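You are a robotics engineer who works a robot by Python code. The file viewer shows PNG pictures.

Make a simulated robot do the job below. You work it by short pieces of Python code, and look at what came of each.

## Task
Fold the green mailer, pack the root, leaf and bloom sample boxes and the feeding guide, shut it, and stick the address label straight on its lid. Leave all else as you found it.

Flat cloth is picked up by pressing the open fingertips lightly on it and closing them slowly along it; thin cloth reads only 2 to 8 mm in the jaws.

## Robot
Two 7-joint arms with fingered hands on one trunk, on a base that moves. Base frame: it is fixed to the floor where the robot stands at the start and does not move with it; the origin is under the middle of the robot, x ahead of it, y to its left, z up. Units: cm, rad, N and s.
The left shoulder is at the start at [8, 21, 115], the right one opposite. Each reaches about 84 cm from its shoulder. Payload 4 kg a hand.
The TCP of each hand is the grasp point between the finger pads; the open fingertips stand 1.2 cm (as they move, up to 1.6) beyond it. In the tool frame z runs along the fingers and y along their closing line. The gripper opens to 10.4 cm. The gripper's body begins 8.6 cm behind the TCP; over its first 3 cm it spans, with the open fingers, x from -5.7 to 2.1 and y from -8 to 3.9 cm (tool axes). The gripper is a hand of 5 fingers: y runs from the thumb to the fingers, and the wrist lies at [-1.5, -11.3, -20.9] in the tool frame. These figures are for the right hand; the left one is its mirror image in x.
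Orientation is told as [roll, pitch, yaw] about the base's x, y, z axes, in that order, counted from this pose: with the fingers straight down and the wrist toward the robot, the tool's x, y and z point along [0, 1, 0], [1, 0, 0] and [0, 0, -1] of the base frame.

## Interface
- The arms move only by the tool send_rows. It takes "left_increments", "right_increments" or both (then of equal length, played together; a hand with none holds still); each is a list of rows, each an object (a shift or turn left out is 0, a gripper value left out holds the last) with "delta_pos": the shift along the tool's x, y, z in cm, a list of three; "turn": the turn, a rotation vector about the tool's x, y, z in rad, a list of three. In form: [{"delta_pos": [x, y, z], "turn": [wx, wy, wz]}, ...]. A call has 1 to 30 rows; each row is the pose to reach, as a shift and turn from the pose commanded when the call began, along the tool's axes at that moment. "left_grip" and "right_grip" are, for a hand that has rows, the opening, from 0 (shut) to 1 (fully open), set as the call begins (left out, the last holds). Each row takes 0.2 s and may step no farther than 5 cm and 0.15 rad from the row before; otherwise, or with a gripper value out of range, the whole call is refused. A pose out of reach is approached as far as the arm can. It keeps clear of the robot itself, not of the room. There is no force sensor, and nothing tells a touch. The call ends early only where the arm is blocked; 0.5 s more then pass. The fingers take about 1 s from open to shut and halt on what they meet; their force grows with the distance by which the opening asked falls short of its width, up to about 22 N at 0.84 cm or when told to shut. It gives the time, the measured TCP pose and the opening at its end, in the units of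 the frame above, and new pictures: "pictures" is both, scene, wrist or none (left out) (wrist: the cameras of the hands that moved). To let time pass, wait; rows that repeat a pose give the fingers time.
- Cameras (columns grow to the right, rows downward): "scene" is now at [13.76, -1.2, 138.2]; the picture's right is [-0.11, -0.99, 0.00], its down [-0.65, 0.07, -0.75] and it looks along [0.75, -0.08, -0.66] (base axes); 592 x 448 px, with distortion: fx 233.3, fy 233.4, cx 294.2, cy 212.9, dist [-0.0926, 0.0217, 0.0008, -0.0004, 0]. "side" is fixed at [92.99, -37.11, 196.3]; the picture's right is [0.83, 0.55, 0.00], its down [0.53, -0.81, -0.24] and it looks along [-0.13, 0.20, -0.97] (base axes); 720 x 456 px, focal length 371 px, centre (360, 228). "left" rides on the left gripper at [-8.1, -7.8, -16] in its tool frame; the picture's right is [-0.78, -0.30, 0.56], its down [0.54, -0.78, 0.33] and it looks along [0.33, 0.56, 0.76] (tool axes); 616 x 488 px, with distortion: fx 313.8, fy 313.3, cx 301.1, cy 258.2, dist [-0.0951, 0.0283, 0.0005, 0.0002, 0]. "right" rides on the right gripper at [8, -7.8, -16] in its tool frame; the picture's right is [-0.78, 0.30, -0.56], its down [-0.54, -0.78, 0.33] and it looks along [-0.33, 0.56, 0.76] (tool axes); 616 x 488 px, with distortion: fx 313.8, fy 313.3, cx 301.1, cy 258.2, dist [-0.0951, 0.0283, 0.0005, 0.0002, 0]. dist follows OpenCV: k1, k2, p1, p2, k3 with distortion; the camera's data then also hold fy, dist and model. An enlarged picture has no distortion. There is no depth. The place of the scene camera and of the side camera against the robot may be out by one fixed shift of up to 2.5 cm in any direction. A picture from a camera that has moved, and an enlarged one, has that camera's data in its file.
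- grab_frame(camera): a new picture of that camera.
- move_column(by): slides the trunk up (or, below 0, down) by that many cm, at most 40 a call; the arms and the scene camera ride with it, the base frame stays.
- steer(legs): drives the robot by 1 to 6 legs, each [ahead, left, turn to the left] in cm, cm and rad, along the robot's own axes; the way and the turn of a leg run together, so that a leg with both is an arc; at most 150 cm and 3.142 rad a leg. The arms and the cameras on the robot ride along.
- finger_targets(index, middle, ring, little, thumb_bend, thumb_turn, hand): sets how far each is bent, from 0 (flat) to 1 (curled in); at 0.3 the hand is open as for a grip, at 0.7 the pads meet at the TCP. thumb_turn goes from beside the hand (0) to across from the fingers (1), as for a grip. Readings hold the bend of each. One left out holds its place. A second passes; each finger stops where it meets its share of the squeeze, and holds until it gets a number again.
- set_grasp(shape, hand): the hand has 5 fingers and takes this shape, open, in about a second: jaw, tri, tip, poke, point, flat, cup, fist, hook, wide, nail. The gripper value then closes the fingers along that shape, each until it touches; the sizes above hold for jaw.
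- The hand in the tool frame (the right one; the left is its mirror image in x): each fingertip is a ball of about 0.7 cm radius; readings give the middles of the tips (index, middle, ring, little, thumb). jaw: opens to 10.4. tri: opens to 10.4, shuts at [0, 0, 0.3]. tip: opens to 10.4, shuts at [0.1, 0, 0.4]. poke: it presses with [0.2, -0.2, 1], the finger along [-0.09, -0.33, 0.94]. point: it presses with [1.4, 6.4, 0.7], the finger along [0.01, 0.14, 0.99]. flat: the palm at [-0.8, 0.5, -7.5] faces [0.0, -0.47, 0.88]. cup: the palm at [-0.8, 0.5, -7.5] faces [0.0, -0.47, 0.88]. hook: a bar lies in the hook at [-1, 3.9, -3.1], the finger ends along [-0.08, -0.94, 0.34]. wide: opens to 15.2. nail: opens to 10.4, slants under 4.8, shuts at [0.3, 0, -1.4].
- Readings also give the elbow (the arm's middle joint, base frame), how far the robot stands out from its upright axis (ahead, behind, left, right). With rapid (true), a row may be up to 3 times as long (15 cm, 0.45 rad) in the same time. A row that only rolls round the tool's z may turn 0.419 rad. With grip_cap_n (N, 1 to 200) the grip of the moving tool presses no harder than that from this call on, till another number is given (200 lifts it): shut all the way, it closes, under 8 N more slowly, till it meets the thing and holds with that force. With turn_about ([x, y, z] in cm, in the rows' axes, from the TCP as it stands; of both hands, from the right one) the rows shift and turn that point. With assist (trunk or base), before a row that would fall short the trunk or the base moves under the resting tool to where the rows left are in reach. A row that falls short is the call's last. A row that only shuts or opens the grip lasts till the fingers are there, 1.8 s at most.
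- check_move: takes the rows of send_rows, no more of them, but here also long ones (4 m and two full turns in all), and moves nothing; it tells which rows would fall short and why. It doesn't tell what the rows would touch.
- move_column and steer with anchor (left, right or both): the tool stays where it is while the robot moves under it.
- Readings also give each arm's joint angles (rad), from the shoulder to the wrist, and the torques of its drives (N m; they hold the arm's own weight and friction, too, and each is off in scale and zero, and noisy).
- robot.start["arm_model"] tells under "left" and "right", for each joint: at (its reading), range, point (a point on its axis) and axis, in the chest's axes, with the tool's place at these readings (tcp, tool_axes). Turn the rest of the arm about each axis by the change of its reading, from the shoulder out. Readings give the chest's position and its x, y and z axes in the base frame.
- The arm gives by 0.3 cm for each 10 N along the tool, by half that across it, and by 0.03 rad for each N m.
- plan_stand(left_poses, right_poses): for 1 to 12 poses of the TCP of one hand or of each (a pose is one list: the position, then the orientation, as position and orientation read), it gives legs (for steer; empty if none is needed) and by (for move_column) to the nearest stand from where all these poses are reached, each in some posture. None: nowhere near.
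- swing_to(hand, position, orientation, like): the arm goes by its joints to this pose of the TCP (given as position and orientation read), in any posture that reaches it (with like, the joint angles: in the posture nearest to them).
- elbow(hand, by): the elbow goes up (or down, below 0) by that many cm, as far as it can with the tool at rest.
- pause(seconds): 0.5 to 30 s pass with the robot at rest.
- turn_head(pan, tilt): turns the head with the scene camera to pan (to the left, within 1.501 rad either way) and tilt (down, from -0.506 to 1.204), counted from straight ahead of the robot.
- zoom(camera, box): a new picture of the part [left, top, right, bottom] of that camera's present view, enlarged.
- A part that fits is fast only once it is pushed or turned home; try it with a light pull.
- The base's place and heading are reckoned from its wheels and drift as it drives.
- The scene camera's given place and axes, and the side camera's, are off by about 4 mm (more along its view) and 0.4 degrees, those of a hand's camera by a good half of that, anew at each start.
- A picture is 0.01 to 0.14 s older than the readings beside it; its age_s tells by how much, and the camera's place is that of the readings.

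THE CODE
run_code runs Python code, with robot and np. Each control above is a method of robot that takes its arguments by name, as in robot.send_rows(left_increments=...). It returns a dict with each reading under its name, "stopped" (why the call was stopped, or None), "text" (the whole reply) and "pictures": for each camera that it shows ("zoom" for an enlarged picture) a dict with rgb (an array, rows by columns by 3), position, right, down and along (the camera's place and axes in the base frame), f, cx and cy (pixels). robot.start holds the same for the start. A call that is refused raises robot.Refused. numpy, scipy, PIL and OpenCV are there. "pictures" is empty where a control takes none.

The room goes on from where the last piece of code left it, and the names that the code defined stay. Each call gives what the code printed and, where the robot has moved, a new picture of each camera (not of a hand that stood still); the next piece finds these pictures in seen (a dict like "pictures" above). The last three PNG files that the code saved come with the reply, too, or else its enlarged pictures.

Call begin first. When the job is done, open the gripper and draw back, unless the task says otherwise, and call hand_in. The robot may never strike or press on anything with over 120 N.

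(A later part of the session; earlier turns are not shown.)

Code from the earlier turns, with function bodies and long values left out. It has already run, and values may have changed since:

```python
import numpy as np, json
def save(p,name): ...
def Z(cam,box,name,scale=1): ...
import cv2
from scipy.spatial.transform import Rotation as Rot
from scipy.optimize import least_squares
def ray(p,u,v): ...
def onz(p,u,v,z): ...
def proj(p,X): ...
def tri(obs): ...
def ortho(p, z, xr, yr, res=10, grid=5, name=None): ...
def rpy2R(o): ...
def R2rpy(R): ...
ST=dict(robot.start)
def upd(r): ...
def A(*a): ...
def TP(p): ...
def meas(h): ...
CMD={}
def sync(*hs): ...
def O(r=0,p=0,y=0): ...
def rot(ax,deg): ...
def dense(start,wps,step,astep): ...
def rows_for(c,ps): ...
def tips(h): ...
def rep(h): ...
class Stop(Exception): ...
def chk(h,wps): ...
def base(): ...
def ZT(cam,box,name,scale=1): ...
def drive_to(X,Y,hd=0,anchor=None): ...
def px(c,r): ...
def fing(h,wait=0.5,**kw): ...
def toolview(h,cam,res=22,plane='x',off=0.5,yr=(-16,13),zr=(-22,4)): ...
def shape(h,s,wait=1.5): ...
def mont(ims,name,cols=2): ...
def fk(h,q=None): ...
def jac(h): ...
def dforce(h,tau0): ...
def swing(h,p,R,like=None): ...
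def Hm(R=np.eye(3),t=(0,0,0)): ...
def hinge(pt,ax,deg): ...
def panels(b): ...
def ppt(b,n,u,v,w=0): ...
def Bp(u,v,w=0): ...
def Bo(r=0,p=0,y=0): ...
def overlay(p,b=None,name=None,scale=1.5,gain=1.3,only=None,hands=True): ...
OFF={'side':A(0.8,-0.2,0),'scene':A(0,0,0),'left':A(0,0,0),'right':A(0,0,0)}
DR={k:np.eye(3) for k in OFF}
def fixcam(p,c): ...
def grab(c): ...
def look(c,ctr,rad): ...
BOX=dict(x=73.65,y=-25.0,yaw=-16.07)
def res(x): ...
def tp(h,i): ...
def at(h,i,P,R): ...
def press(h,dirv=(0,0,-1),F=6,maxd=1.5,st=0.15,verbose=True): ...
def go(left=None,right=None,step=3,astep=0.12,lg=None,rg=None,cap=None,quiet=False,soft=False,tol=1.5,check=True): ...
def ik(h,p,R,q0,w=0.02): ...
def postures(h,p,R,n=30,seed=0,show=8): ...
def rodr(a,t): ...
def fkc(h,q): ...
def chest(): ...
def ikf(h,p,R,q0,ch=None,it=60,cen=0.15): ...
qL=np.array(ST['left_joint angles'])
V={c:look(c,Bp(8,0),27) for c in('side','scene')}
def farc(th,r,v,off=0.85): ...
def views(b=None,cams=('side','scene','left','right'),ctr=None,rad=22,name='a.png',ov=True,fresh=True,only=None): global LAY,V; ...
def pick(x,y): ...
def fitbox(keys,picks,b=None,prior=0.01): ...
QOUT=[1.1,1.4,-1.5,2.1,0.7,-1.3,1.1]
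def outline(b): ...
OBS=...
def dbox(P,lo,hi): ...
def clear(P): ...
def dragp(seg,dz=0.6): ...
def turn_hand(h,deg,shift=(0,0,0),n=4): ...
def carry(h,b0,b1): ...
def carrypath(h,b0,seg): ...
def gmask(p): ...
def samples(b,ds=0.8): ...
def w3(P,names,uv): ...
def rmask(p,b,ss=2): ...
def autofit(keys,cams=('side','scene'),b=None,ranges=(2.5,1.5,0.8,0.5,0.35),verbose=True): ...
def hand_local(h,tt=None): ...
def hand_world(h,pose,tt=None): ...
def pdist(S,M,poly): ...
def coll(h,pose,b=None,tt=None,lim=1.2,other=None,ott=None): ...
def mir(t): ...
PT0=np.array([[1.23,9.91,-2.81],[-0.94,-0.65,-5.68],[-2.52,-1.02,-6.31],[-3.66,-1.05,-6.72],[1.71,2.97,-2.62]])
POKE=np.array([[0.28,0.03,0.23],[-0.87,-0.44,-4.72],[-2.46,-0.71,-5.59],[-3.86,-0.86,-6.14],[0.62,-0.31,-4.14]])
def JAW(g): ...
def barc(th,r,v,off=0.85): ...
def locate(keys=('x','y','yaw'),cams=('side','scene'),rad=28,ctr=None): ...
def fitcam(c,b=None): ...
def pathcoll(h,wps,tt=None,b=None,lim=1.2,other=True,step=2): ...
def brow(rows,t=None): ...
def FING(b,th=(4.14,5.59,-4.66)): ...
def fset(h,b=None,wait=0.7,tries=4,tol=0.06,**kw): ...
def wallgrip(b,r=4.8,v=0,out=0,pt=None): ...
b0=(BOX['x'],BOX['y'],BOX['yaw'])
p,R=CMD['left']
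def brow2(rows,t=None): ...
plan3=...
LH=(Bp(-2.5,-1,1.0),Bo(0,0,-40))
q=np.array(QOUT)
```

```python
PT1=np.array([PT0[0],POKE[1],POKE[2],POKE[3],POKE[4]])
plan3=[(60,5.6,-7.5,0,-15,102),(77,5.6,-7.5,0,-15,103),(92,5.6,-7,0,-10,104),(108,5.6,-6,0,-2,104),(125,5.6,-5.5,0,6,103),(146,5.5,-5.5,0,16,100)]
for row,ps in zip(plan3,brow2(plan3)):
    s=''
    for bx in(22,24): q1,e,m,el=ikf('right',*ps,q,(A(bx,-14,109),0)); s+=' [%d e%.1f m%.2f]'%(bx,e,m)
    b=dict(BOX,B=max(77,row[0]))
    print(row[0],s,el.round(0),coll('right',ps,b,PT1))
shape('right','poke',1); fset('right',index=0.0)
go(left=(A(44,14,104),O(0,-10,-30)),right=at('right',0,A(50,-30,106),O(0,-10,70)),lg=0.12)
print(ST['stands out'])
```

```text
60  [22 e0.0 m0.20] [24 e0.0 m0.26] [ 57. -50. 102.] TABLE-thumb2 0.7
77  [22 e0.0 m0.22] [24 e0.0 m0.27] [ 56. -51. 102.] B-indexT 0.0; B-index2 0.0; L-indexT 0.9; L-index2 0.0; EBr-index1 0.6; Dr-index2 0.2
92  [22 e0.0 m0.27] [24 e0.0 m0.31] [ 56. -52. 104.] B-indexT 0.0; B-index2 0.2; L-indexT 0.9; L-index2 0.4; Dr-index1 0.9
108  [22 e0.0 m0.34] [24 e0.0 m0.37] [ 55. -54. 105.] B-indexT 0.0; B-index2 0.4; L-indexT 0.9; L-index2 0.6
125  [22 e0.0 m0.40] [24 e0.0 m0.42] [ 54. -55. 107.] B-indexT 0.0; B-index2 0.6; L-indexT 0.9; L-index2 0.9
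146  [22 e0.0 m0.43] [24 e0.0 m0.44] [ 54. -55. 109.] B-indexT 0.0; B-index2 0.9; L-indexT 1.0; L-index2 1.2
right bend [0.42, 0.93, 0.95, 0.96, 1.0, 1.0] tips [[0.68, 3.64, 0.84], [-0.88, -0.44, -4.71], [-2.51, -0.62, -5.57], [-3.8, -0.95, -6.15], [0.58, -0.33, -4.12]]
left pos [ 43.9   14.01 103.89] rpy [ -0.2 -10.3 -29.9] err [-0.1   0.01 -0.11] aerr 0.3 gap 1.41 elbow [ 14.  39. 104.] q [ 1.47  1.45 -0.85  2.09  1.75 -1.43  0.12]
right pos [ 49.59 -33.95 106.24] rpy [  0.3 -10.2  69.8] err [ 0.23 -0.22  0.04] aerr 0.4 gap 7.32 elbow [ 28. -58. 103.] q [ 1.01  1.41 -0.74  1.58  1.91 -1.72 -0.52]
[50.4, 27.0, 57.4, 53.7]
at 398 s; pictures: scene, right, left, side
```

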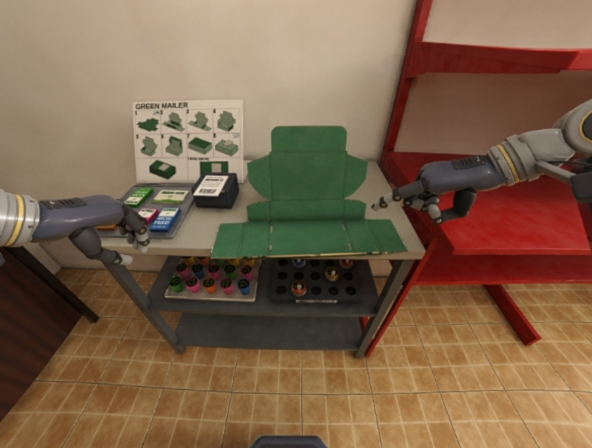

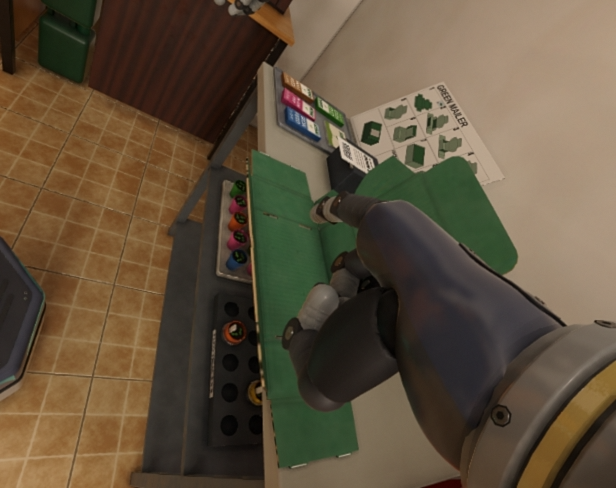

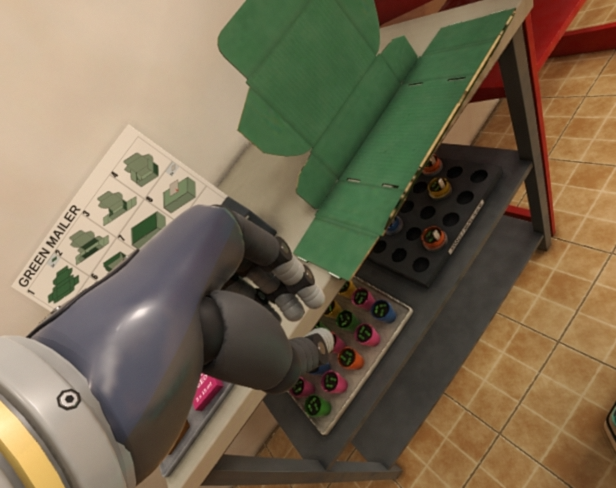

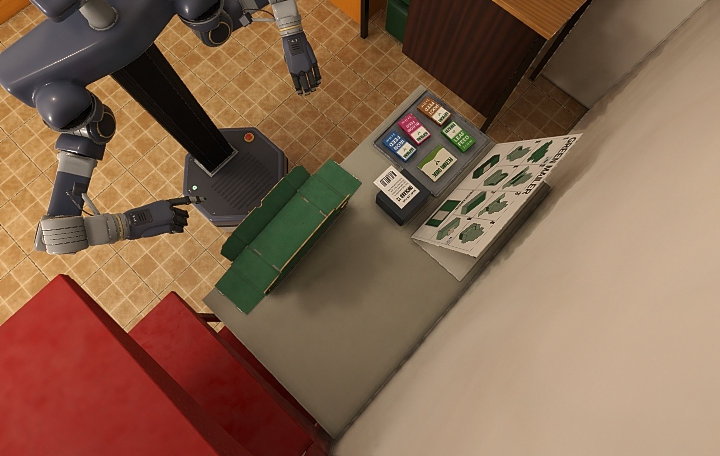

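```python
def armclear(h,shift=(0,0,0),q=None):
    P,_,t,_=fk(h,q); seg=[(P[1],P[3],5.0),(P[3],P[5],4.7)]; S=np.concatenate([np.c_[np.linspace(a,b,12)+A(*shift),np.full(12,r)] for a,b,r in seg]+[[np.r_[P[3]+A(*shift),6.3]]])
    out={}
    for k,(lo,hi) in OBS.items():
        d=(np.linalg.norm(np.maximum(0,np.maximum(A(*lo)-S[:,:3],S[:,:3]-A(*hi))),axis=1)-S[:,3]).min()
        if d<6: out[k]=round(float(d),1)
    for n,(M,poly) in panels(BOX).items():
        d=pdist(S,M,poly).min()
        if d<4: out[n]=round(float(d),1)
    return out
fset('right',index=0.0)
go(right=at('right',0,A(50,-36,98),O(0,-16,70)))
print(armclear('right',(17,-2,0)),armclear('left',(17,-2,0)))
for h in('left','right'): print(h,coll(h,(CMD[h][0]+A(17,-2,0),CMD[h][1]),lim=4))
```

```text
right bend [0.0, 0.93, 0.95, 0.96, 1.0, 1.0] tips [[1.2, 9.8, -2.72], [-0.88, -0.44, -4.71], [-2.51, -0.62, -5.57], [-3.71, -0.92, -6.22], [0.58, -0.33, -4.12]]
right pos [ 48.03 -44.56  92.83] rpy [  0.2 -16.2  69.7] err [-0.13  0.    0.15] aerr 0.3 gap 8.78 elbow [ 19. -57.  93.] q [ 1.28  1.03 -0.83  1.49  1.8  -1.8  -1.03]
{'upper': 5.6} {}
left 
right
at 402 s; pictures: scene, right, side
```

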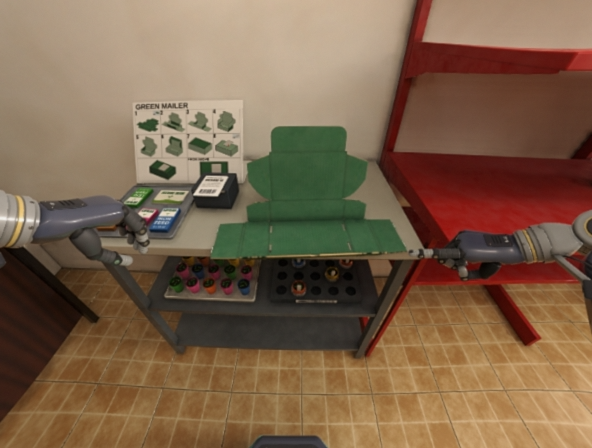

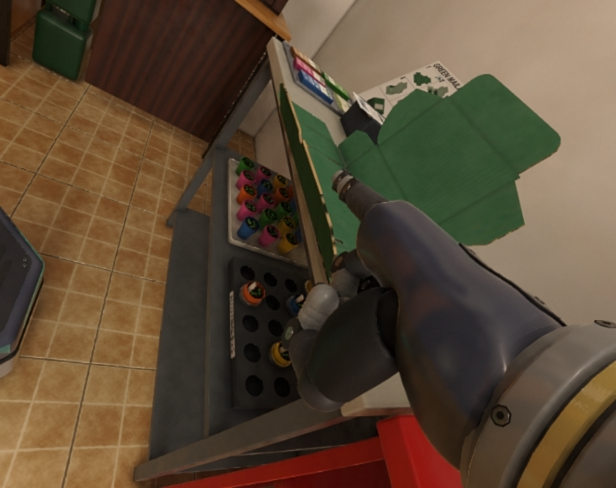

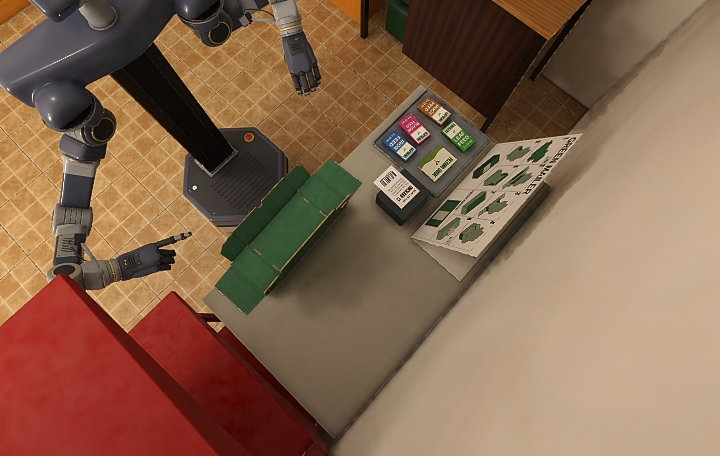

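```python
def elb(h,by):
    r=upd(robot.elbow(hand=h,by=by)); sync(h); rep(h)
elb('right',9)
print(armclear('right',(17,-2,0)))
drive_to(22,-13.5)
r=upd(robot.turn_head(pan=0,tilt=0.85))
rep('right');rep('left')
B0=dict(BOX)
for c in('side','scene','left','right'): fitcam(c)
views(rad=24,ctr=Bp(0,0,8))
```

```text
right pos [ 48.04 -44.56  92.87] rpy [  0.1 -16.   69.7] err [0. 0. 0.] aerr 0.0 gap 8.78 elbow [ 15. -61. 101.] q [ 1.45  1.31 -1.25  1.49  2.14 -1.5  -1.16]
{'upper': 5.5}
None (array([ 21.87, -13.56]), np.float64(0.40107045659157503))
right pos [ 64.78 -46.27  92.76] rpy [  0.  -16.   69.6] err [ 0.04  0.01 -0.02] aerr 0.0 gap 8.78 elbow [ 32. -63. 101.] q [ 1.45  1.31 -1.25  1.49  2.14 -1.51 -1.16]
left pos [ 60.8   12.23 103.99] rpy [ -0.1 -10.3 -30.3] err [ 0.04  0.01 -0.02] aerr 0.0 gap 1.41 elbow [ 31.  38. 104.] q [ 1.48  1.45 -0.85  2.09  1.75 -1.43  0.11]
{'x': 65.95, 'y': -16.16, 'yaw': 3.98} n [432] med 0.03
{'x': 65.67, 'y': -15.93, 'yaw': 3.84} n [196] med 0.08
{'x': 65.6, 'y': -16.6, 'yaw': 2.99} n [103] med 0.08
{'x': 65.53, 'y': -16.29, 'yaw': 3.92} n [155] med 0.15
at 406 s; pictures: scene, right, left, side, a.png
```

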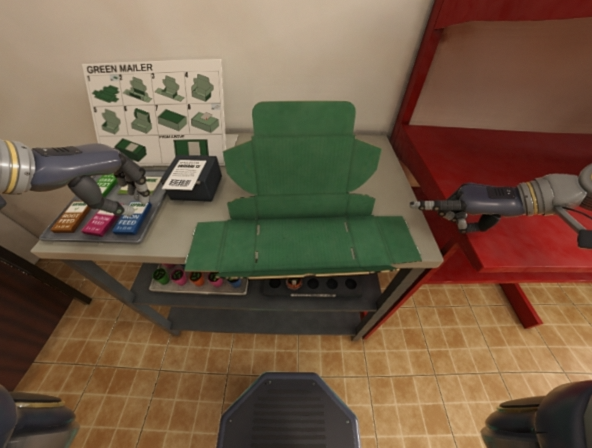

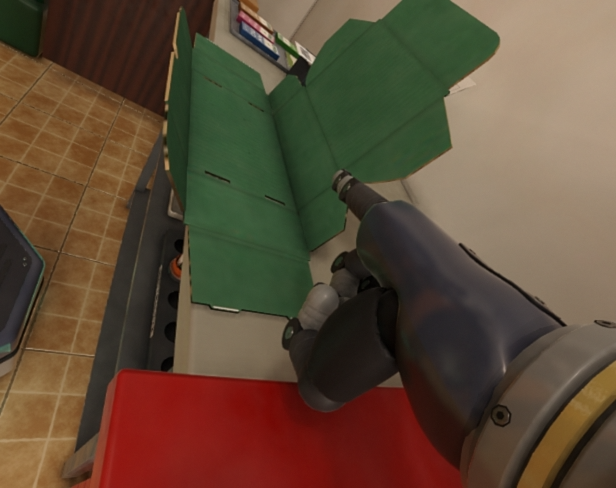

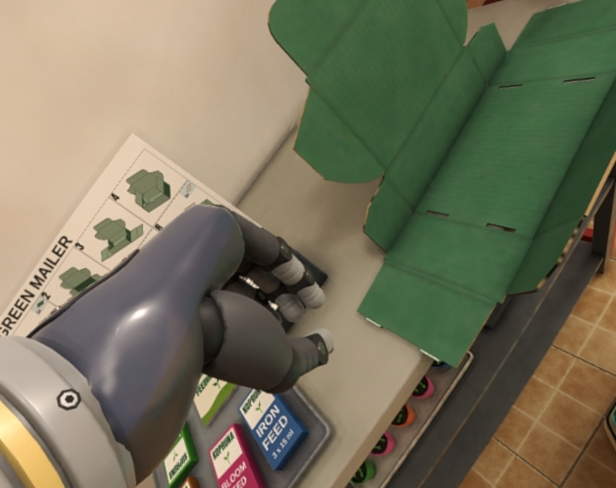

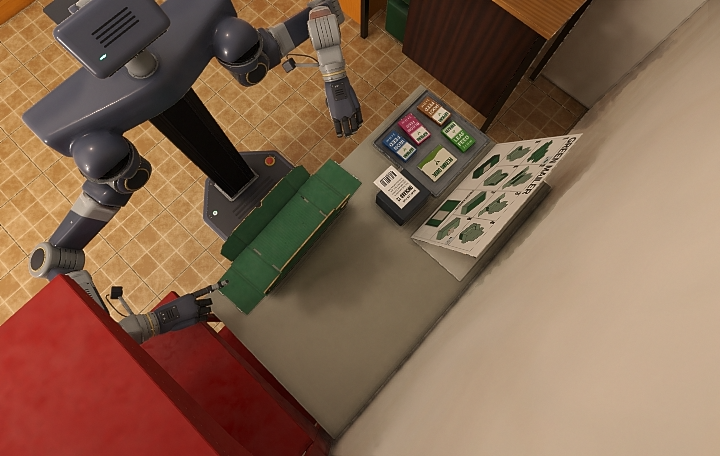

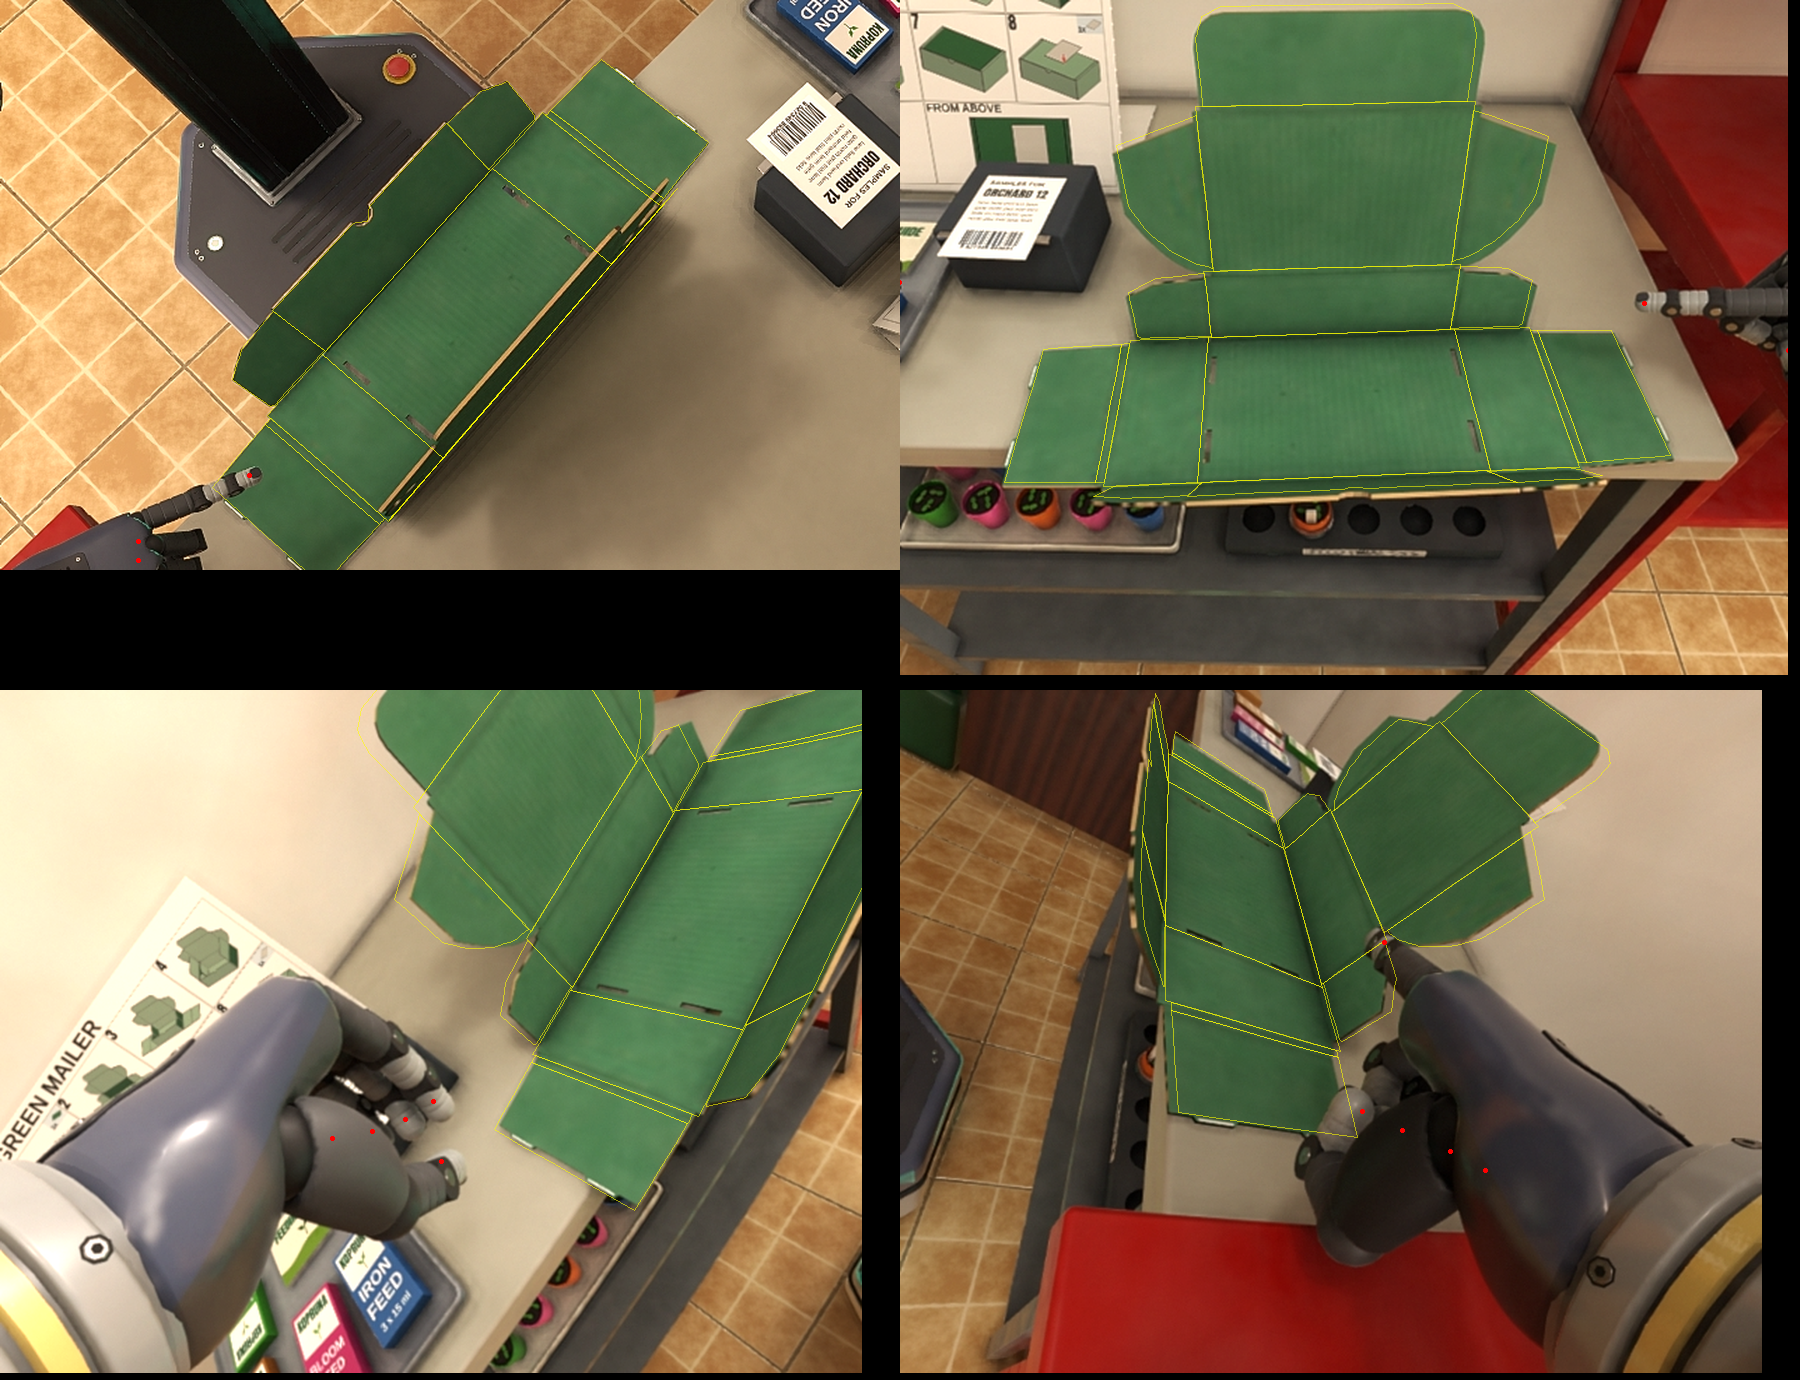

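```python
def corr(p,b,S,rg):
    names,uv,tg=S; P=panels(b); X=w3(P,names,uv); X2=w3(P,names,uv+tg*0.1); G=gmask(p)
    H,W=G.shape; m=rmask(p,b); dep=(X-p['position'])@p['along']
    x=proj(p,X); t=proj(p,X2)-x; t/=np.linalg.norm(t,axis=1)[:,None]+1e-9; nn=np.stack([t[:,1],-t[:,0]],1)
    def M_(y):
        yy=np.round((np.nan_to_num(y).clip(-1e4,1e4)+.5)*2-.5).astype(int); return m[np.clip(yy[:,1],0,2*H-1),np.clip(yy[:,0],0,2*W-1)]
    a,bb=M_(x+nn*2.5),M_(x-nn*2.5); nn[a>bb]*=-1
    ok=(a!=bb)&(dep>5)&(x[:,0]>5)&(x[:,0]<W-5)&(x[:,1]>5)&(x[:,1]<H-5)
    im=np.asarray(p['rgb']).astype(np.float32); I=[];T=[]
    for i in np.where(ok)[0]:
        R_=max(3,rg*p['f']/dep[i]); s=np.arange(-R_-3,R_+3.01,0.5); pts=(x[i]+s[:,None]*nn[i]).astype(np.float32)
        g=cv2.remap(G,pts[None,:,0],pts[None,:,1],cv2.INTER_LINEAR,borderMode=cv2.BORDER_REPLICATE)[0]
        cr=np.where((g[:-1]>0.04)&(g[1:]<=0.04))[0]; cr=[k for k in cr if 5<=k<len(s)-6 and g[k-5]>0.09 and g[k+6]<0.0]
        if not cr: continue
        k=min(cr,key=lambda k:abs(s[k])); po=pts[k+6]; col=im[int(np.clip(po[1],0,H-1)),int(np.clip(po[0],0,W-1))]
        if (col[0]-col[2])/(col[0]+col[2]+1)<0.09: continue
        I.append(i);T.append(x[i]+nn[i]*(s[k]+0.25))
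    I=np.array(I,int); return I,np.array(T).reshape(-1,2),nn[I],dep[I]/p['f']
def adj(p,d):
    q=dict(p); q['position']=p['position']+d[:3]; Rr=Rot.from_rotvec(d[3:]).as_matrix()
    for k in('right','down','along'): q[k]=Rr@p[k]
    return q
def calib(keys,cams=('side','scene','left','right'),sig={'side':(1.0,0.006),'scene':(1.0,0.01),'left':(0.2,0.004),'right':(0.2,0.004)},apply=('side','scene')):
    b=BOX; S=samples(b); S=(np.array([s[0] for s in S]),np.array([s[1] for s in S]),np.array([s[2] for s in S])); nk=len(keys)
    z=np.r_[[b.get(k,0.) for k in keys],np.zeros(6*len(cams))]; z0=z.copy()
    pw=np.r_[np.full(nk,0.002),np.concatenate([[0.25/sig[c][0]]*3+[0.25/sig[c][1]]*3 for c in cams])]
    for rg in(1.5,0.8,0.5,0.35):
        bb=dict(b); bb.update(zip(keys,z)); C=[corr(adj(V[c],z[nk+6*i:nk+6*i+6]),bb,S,rg) for i,c in enumerate(cams)]
        def f(z):
            bb=dict(b); bb.update(zip(keys,z)); X=w3(panels(bb),S[0],S[1]); r=[]
            for i,c in enumerate(cams):
                I,T,N,sc=C[i]
                if len(I): e=((proj(adj(V[c],z[nk+6*i:nk+6*i+6]),X[I])-T)*N).sum(1)*sc; k=rg/4; r.append(np.sign(e)*k*np.sqrt(np.log1p((e/k)**2)))
            return np.concatenate(r+[pw*(z-z0)])
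        s=least_squares(f,z,x_scale=np.r_[np.ones(nk),np.tile([1,1,1,.01,.01,.01],len(cams))]); z=s.x
    b.update({k:round(float(v),2) for k,v in zip(keys,z)}); print({k:b[k] for k in keys},[len(c[0]) for c in C])
    for i,c in enumerate(cams):
        d=z[nk+6*i:nk+6*i+6]; print(c,d[:3],np.degrees(d[3:])); V[c]=adj(V[c],d)
        if c in apply: OFF[c]=OFF[c]+d[:3]; DR[c]=Rot.from_rotvec(d[3:]).as_matrix()@DR[c]
calib(['x','y','yaw','B','L','F']); print(OFF)
views(fresh=False)
```

```text
{'x': 65.44, 'y': -16.38, 'yaw': 3.68, 'B': 77.88, 'L': -0.2, 'F': 59.23} [434, 216, 126, 196]
side [-1.68 -0.3   0.34] [-0.03 -0.59 -0.26]
scene [ 0.4  -0.32 -0.09] [ 0.15  0.09 -0.09]
left [-0.02  0.21  0.17] [-0.05 -0.02  0.19]
right [ 0.07 -0.18  0.12] [ 0.16  0.13 -0.08]
{'side': array([-0.88, -0.05,  0.34]), 'scene': array([ 0.52, -1.18,  0.27]), 'left': array([0., 0., 0.]), 'right': array([0., 0., 0.])}
at 406 s; pictures: a.png
```

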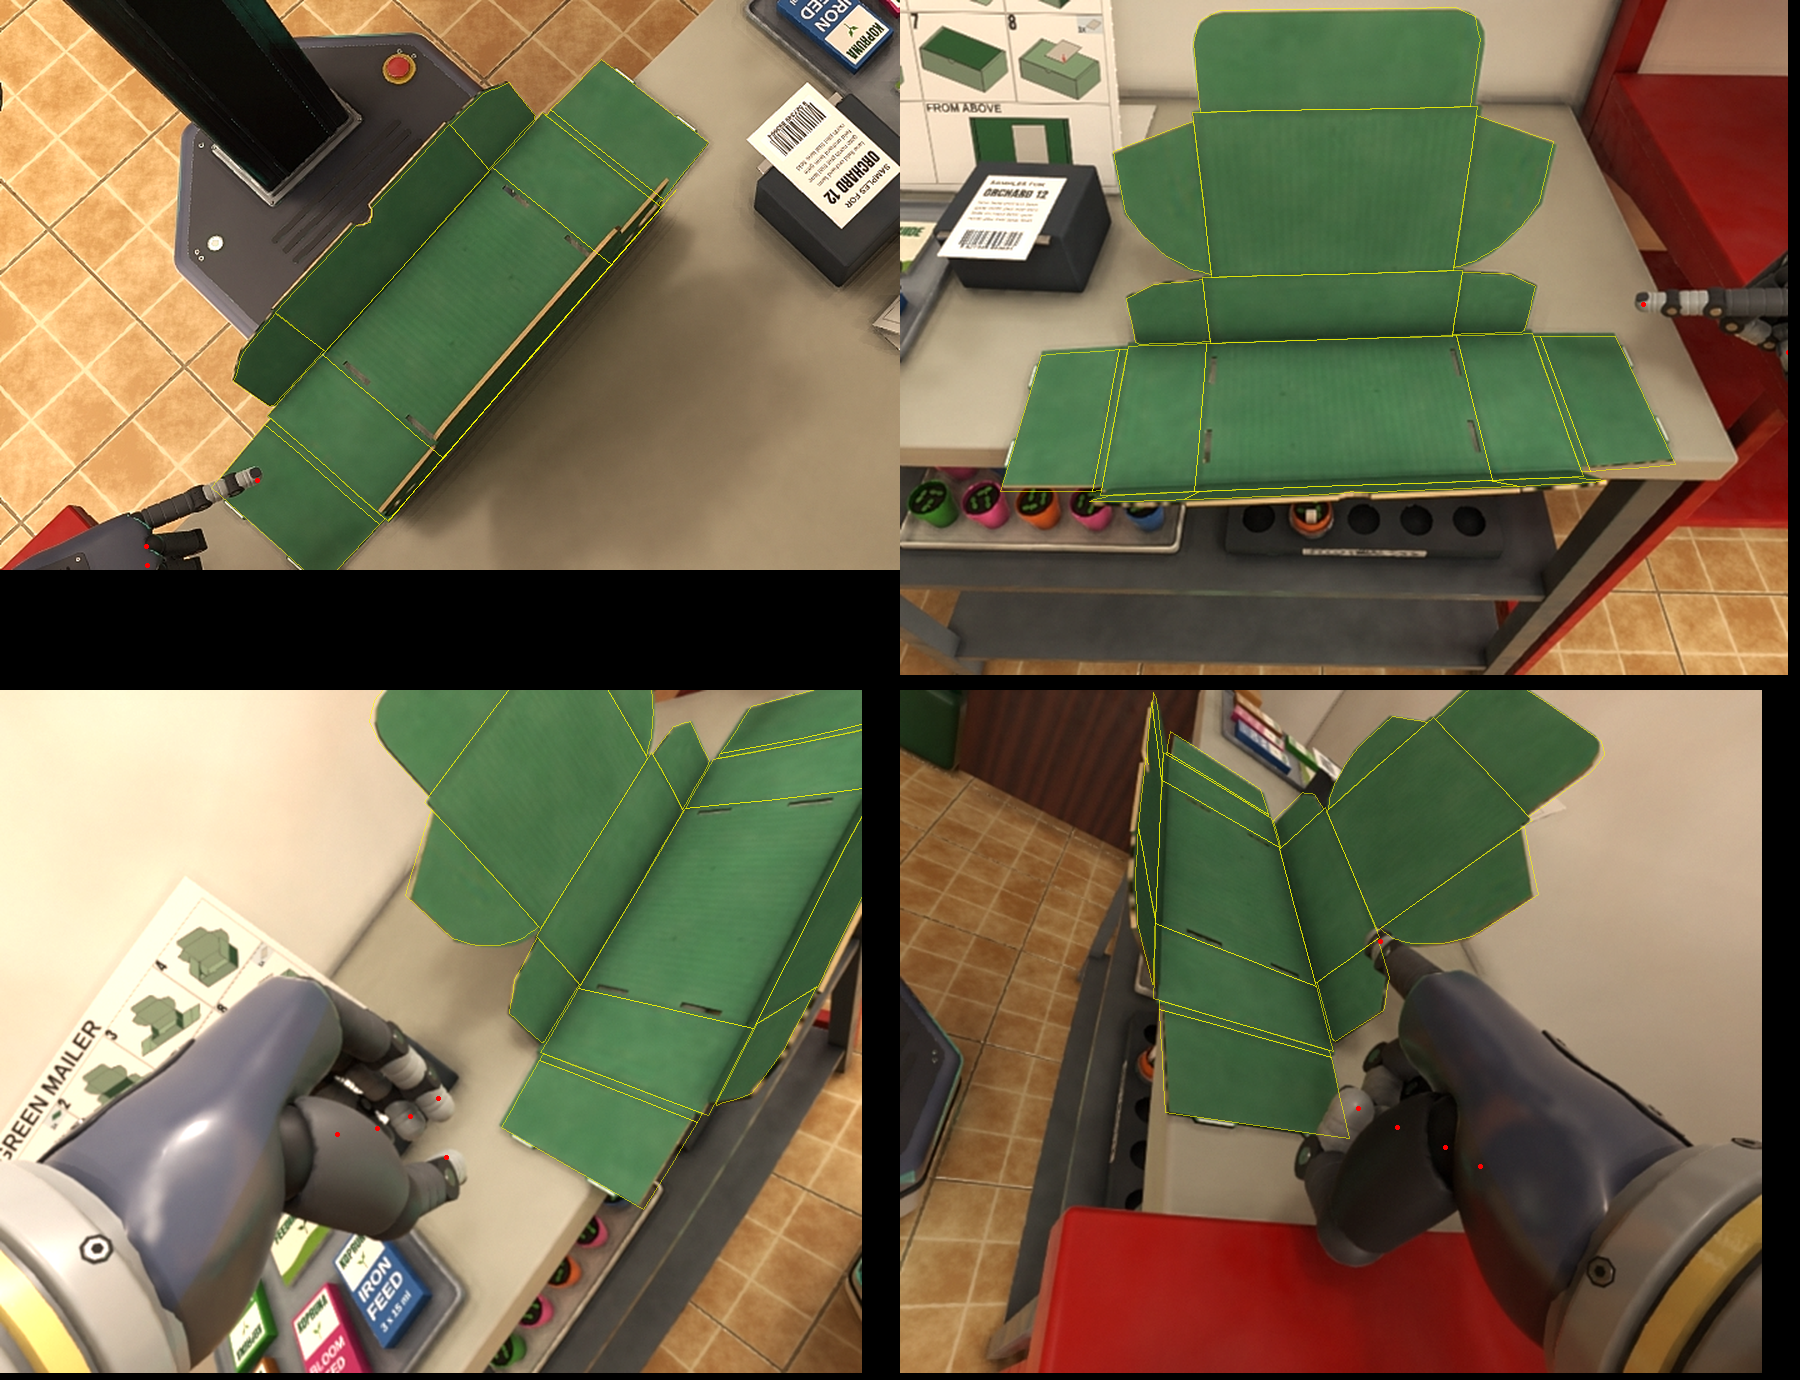

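```python
BOX.update(x=65.55,F=56,L=0,yaw=3.8)
LH=(Bp(-2.2,-2,1.7),Bo(0,0,-45))
w=[(A(58,-8,103),O(0,0,-40)),(Bp(-2.2,-2,11),LH[1]),LH]; pathcoll('left',w[:2]); go(left=w,step=2.5); press('left',F=14)
w=[at('right',0,A(74,-42,97),O(0,-15,85)),at('right',0,Bp(11.5,-21,7),Bo(0,-15,98))]
pathcoll('right',w)
go(right=w[0]); print(armclear('right'))
go(right=w[1]); print(armclear('right'))
w=brow2([(62,5.6,-7.5,0,-14,101)]); pathcoll('right',w); print(chk('right',w+brow2(plan3[1:])))
```

```text
left pos [ 63.49 -18.39  87.95] rpy [  0.1  -0.1 -41. ] err [ 0.    0.13 -0.05] aerr 0.2 gap 1.42 elbow [ 57.  20. 109.] q [ 0.36  1.56 -1.57  1.92  1.04 -1.16  0.95]
left press [(0.15, 2.3), (0.3, 2.0), (0.45, 2.5), (0.6, 3.6), (0.75, 6.6), (0.9, 9.8), (1.05, 13.7), (1.2, 14.4)] tips z [87.09 87.04 87.42 88.66 87.14]
  9 [ 79.99 -46.09  88.88] SHELF-thumb2 2.5
  10 [ 81.38 -44.9   88.14] SHELF-thumb1 2.4
right pos [ 74.3  -51.08  91.78] rpy [  0.1 -15.3  84.8] err [-0.13 -0.25 -0.06] aerr 0.4 gap 8.78 elbow [ 46. -60. 105.] q [ 0.96  1.45 -1.21  0.67  2.13 -1.83 -1.62]
{}
right hand would fall short: row 3, 4 (row 3: joint 4, 6 at its end (1 is at the shoulder); short by 0.5 cm and 0.017 rad; no clear posture reaches the last pose from here; it does with the base 10.0 cm ahead and 0.0 to the left; it does with the tool turned by [0.017, -0.506, -0.14] rad about the base axes; with assist the robot looks for a place from which the rows are in reach)
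right fingertips at the last pose, as now bent (base frame): [[70.9, -49.7, 93.3], [73.3, -60.0, 92.5], [74.9, -60.5, 93.2], [76.2, -60.8, 93.9], [71.8, -59.8, 92.0]]
Traceback (most recent call last):
  File "code52", line 7, in <module>
    go(right=w[1]); print(armclear('right'))
    ~~^^^^^^^^^^^^
  File "code17", line 14, in go
    if 'fall short' in t: print(t); raise Stop('would fall short')
                                    ^^^^^^^^^^^^^^^^^^^^^^^^^^^^^^
Stop: would fall short
at 416 s; pictures: scene, right, left, side
```

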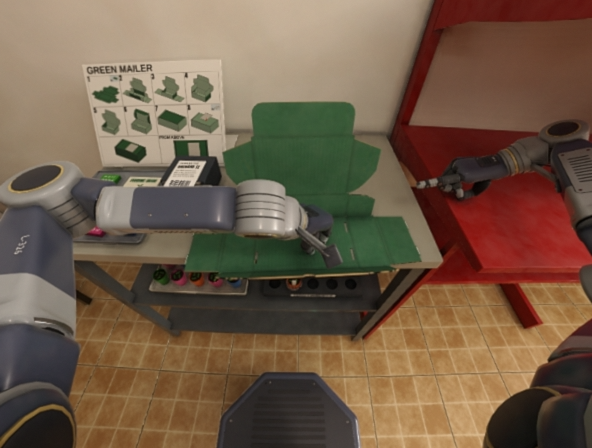

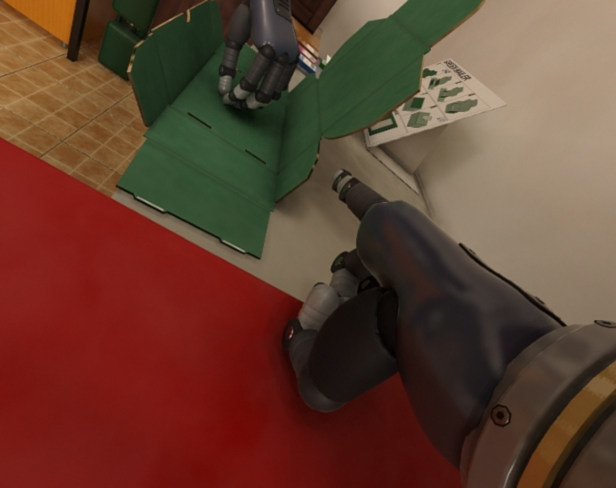

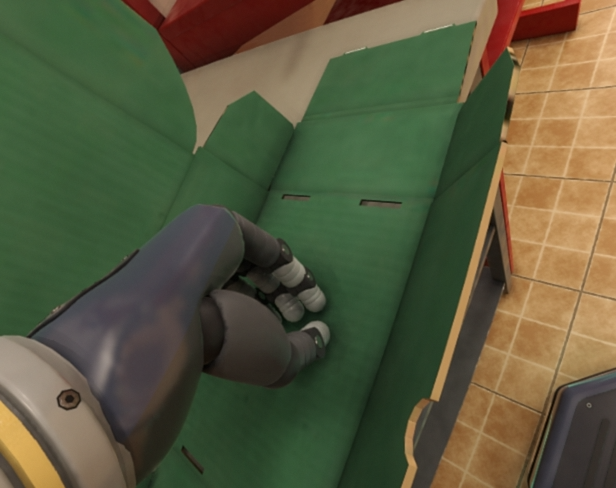

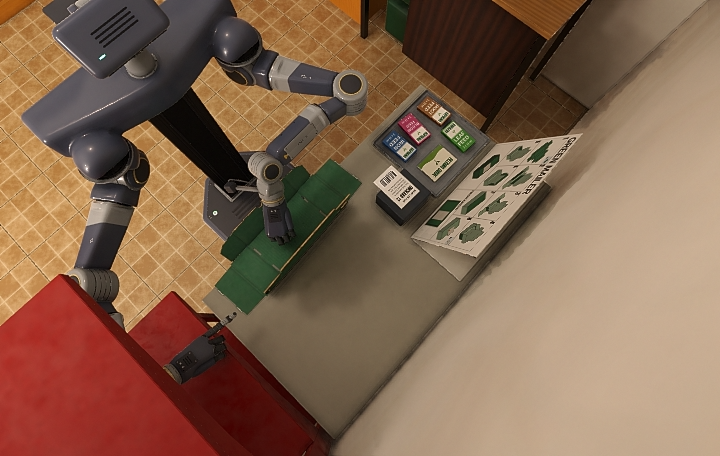

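```python
w=[at('right',0,Bp(11.5,-20,8),Bo(0,-14,85)),at('right',0,Bp(12,-12,6),Bo(0,-14,90)),at('right',0,Bp(11.2,-7.5,5.0),Bo(0,-14,97))]
plan3=[(77,5.6,-7.5,0,-14,102),(92,5.6,-7,0,-10,104),(108,5.6,-6,0,-2,104),(125,5.6,-5.5,0,6,103),(146,5.5,-5.5,0,16,100)]
pathcoll('right',w); t=chk('right',w+brow2(plan3)); print(t)
if 'short' not in t:
    go(right=w[0],step=2); print(armclear('right'))
    go(right=w[1:],step=1.5); print(armclear('right'))
    go(right=brow2(plan3[:3]),step=0.7,astep=0.05); print(armclear('right'),ST['right_fingertips'][0])
    BOX['B']=106; locate(('x','y','yaw','B','L')); views(rad=24,ctr=Bp(0,0,8))
```

```text
every row is in reach
right fingertips at the last pose, as now bent (base frame): [[64.3, -33.6, 90.0], [67.1, -42.7, 94.7], [68.7, -42.6, 95.6], [70.0, -42.5, 96.3], [65.6, -42.8, 94.1]]
right pos [ 79.45 -44.46  89.63] rpy [ -0.1 -13.3  88.8] err [ 0.09 -0.01  0.34] aerr 0.7 gap 8.76 elbow [ 51. -55. 105.] q [ 0.73  1.45 -1.26  0.53  2.12 -1.75 -1.67]
{}
right pos [ 80.18 -31.72  86.4 ] rpy [  0.  -14.2 100.8] err [ 0.12 -0.12  0.11] aerr 0.2 gap 8.79 elbow [ 54. -51. 103.] q [ 0.52  1.38 -1.27  0.59  2.11 -1.68 -1.66]
{}
right pos [ 76.63 -31.02  88.87] rpy [  0.1  -2.4 107.4] err [ 0.15 -0.12  0.14] aerr 0.6 gap 8.69 elbow [ 53. -53. 106.] q [ 0.6   1.45 -1.34  0.92  2.02 -1.66 -1.51]
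{} [1.54, 9.78, -2.57]
{'x': 65.42, 'y': -16.37, 'yaw': 3.77, 'B': 109.08, 'L': 1.17} n [157, 131] med 0.07
at 423 s; pictures: scene, right, side, a.png
```

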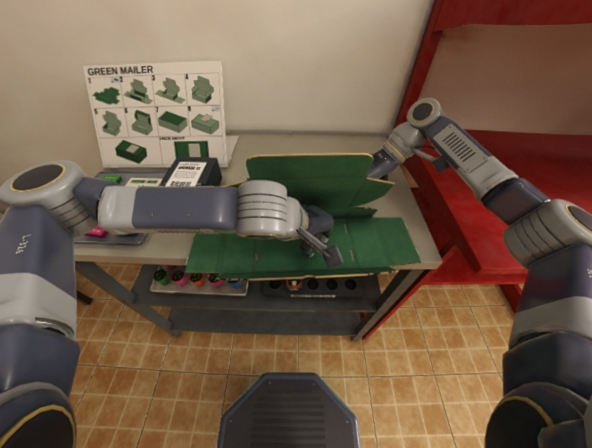

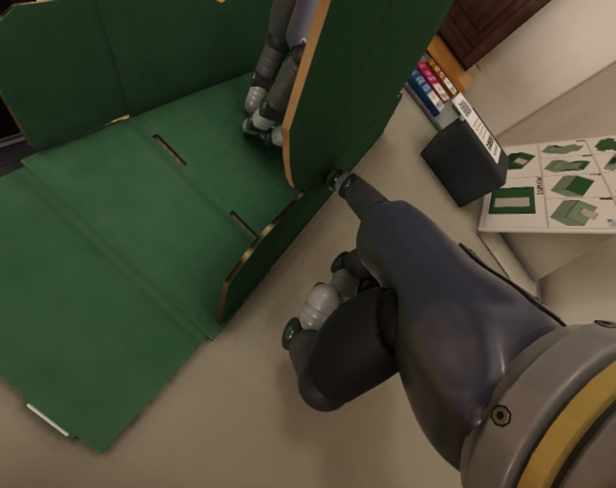

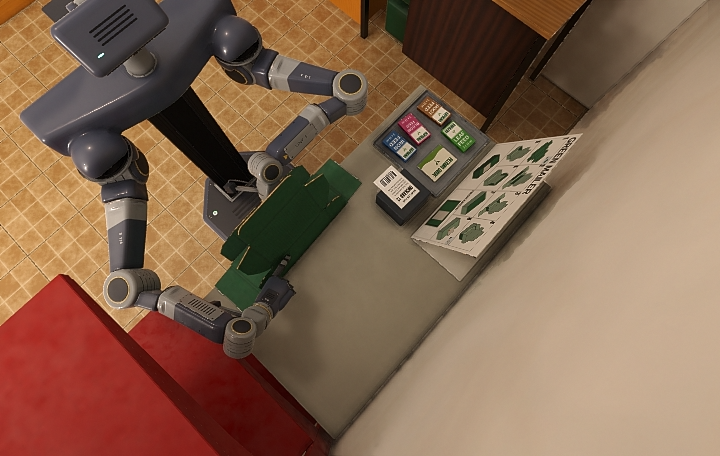

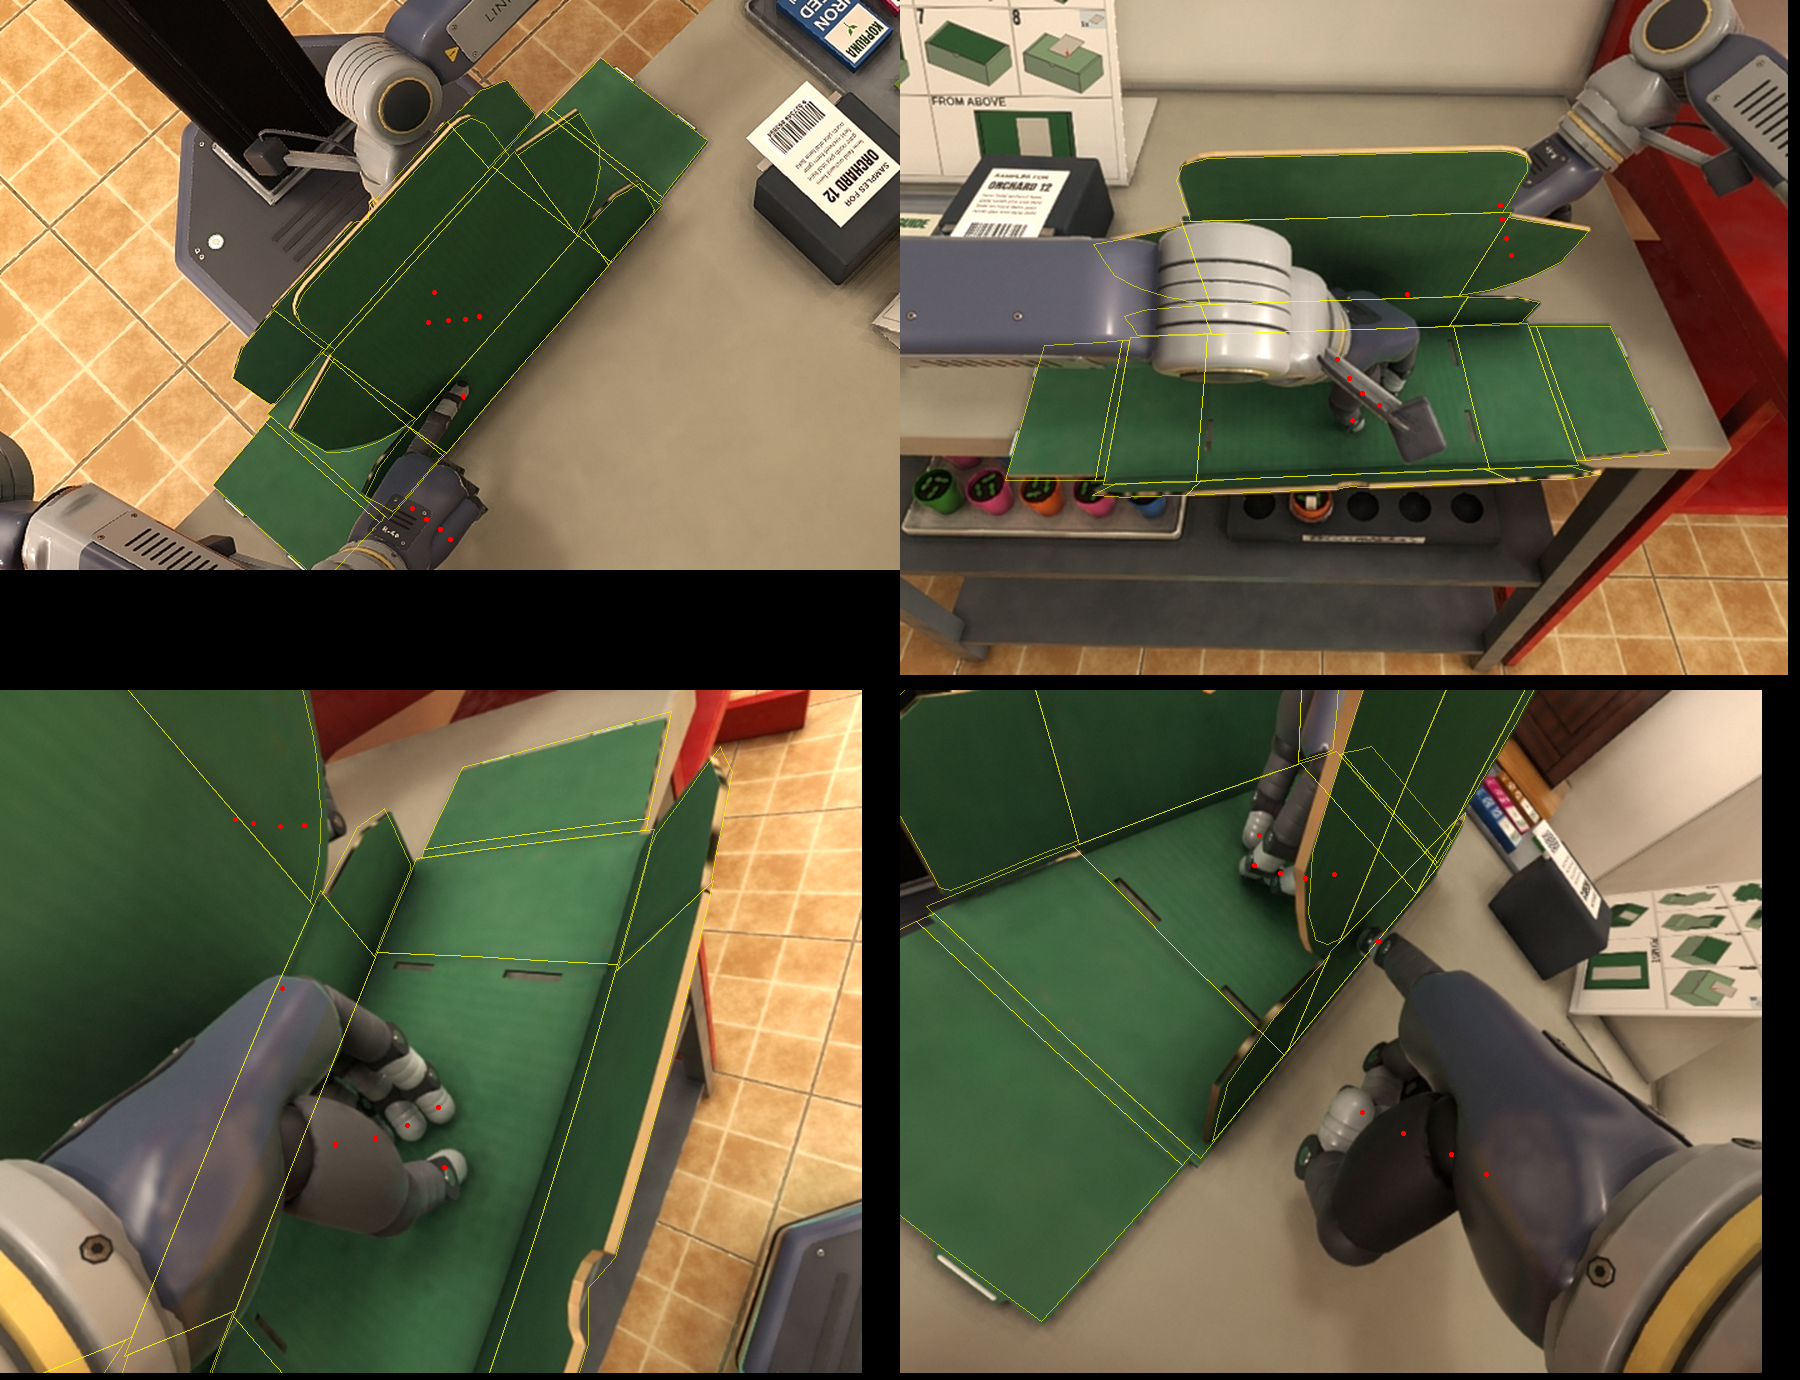

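```python
Rl=CMD['left'][1]
w=[(Bp(-2.2,-2,1.8),Rl),(Bp(-4.2,-2,4),Rl),(Bp(-6,-2,7.6),Rl),(Bp(-10,2,10),Rl),(Bp(-10,20,10),Bo(0,0,-30)),(Bp(0,21.5,8),Bo(0,0,-20)),(Bp(0,21.5,1.7),Bo(0,0,-20))]
pathcoll('left',w)
print(coll('left',w[-1],dict(BOX,B=148),lim=3)); print(chk('left',w))
```

```text
0 [ 63.36 -18.51  88.1 ] base-indexT 0.5; base-middle2 0.9; L-palm 0.2; TABLE-indexT 0.7
  1 [ 62.36 -18.58  89.2 ] L-palm 0.7
  28 [64.01  5.08 88.  ] Jl-indexT 1.0; Il-indexT 0.4; Il-middle2 0.8; TABLE-indexT 0.6
EBl-indexT 2.8; EBl-index2 1.4; Sl-indexT 1.5; Sl-index2 1.9; Jl-indexT 1.0; Jl-index2 1.5; Il-indexT 0.4; Il-middle2 0.8; TABLE-indexT 0.6
every row is in reach
left fingertips at the last pose, as now bent (base frame): [[64.7, -7.2, 87.6], [65.5, -5.7, 87.6], [66.3, -4.2, 88.0], [67.2, -2.9, 89.2], [62.6, -5.5, 87.7]]
at 423 s; pictures: scene, side
```

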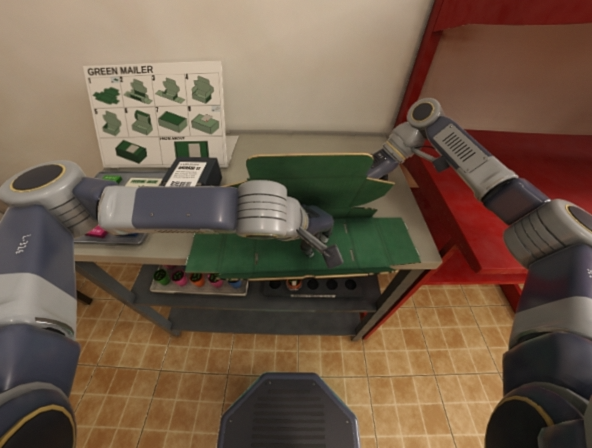

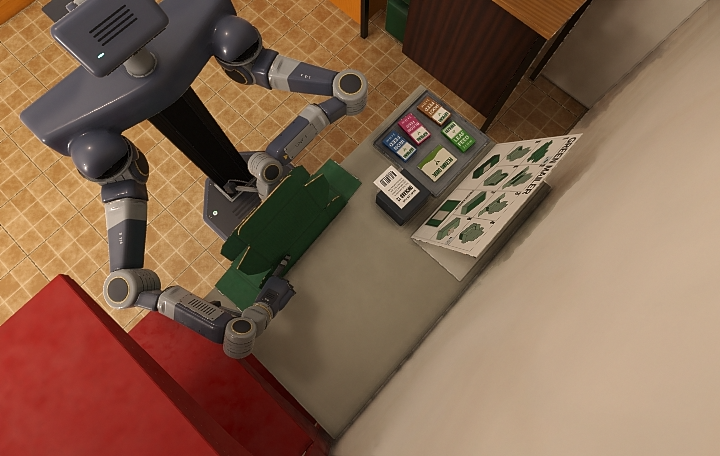

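```python
go(left=w[:4],step=1.0)
locate(('x','y','yaw','B','L','pitch'))
w=[(Bp(-10,20,10),Bo(0,0,-30)),(Bp(0,22.5,8),Bo(0,0,-30)),(Bp(0,22.5,1.7),Bo(0,0,-30))]
views(rad=24,ctr=Bp(0,0,8),cams=('side','scene'))
```

```text
left pos [ 55.26 -15.02  96.35] rpy [  0.1  -0.3 -41.1] err [-0.05  0.01  0.05] aerr 0.3 gap 1.32 elbow [ 56.  23. 114.] q [ 0.44  1.73 -1.28  2.2   1.3  -1.4   1.09]
{'x': 63.4, 'y': -16.22, 'yaw': -1.91, 'B': 79.22, 'L': 6.54, 'pitch': 2.59} n [294, 136] med 0.04
at 428 s; pictures: scene, left, side, a.png
```

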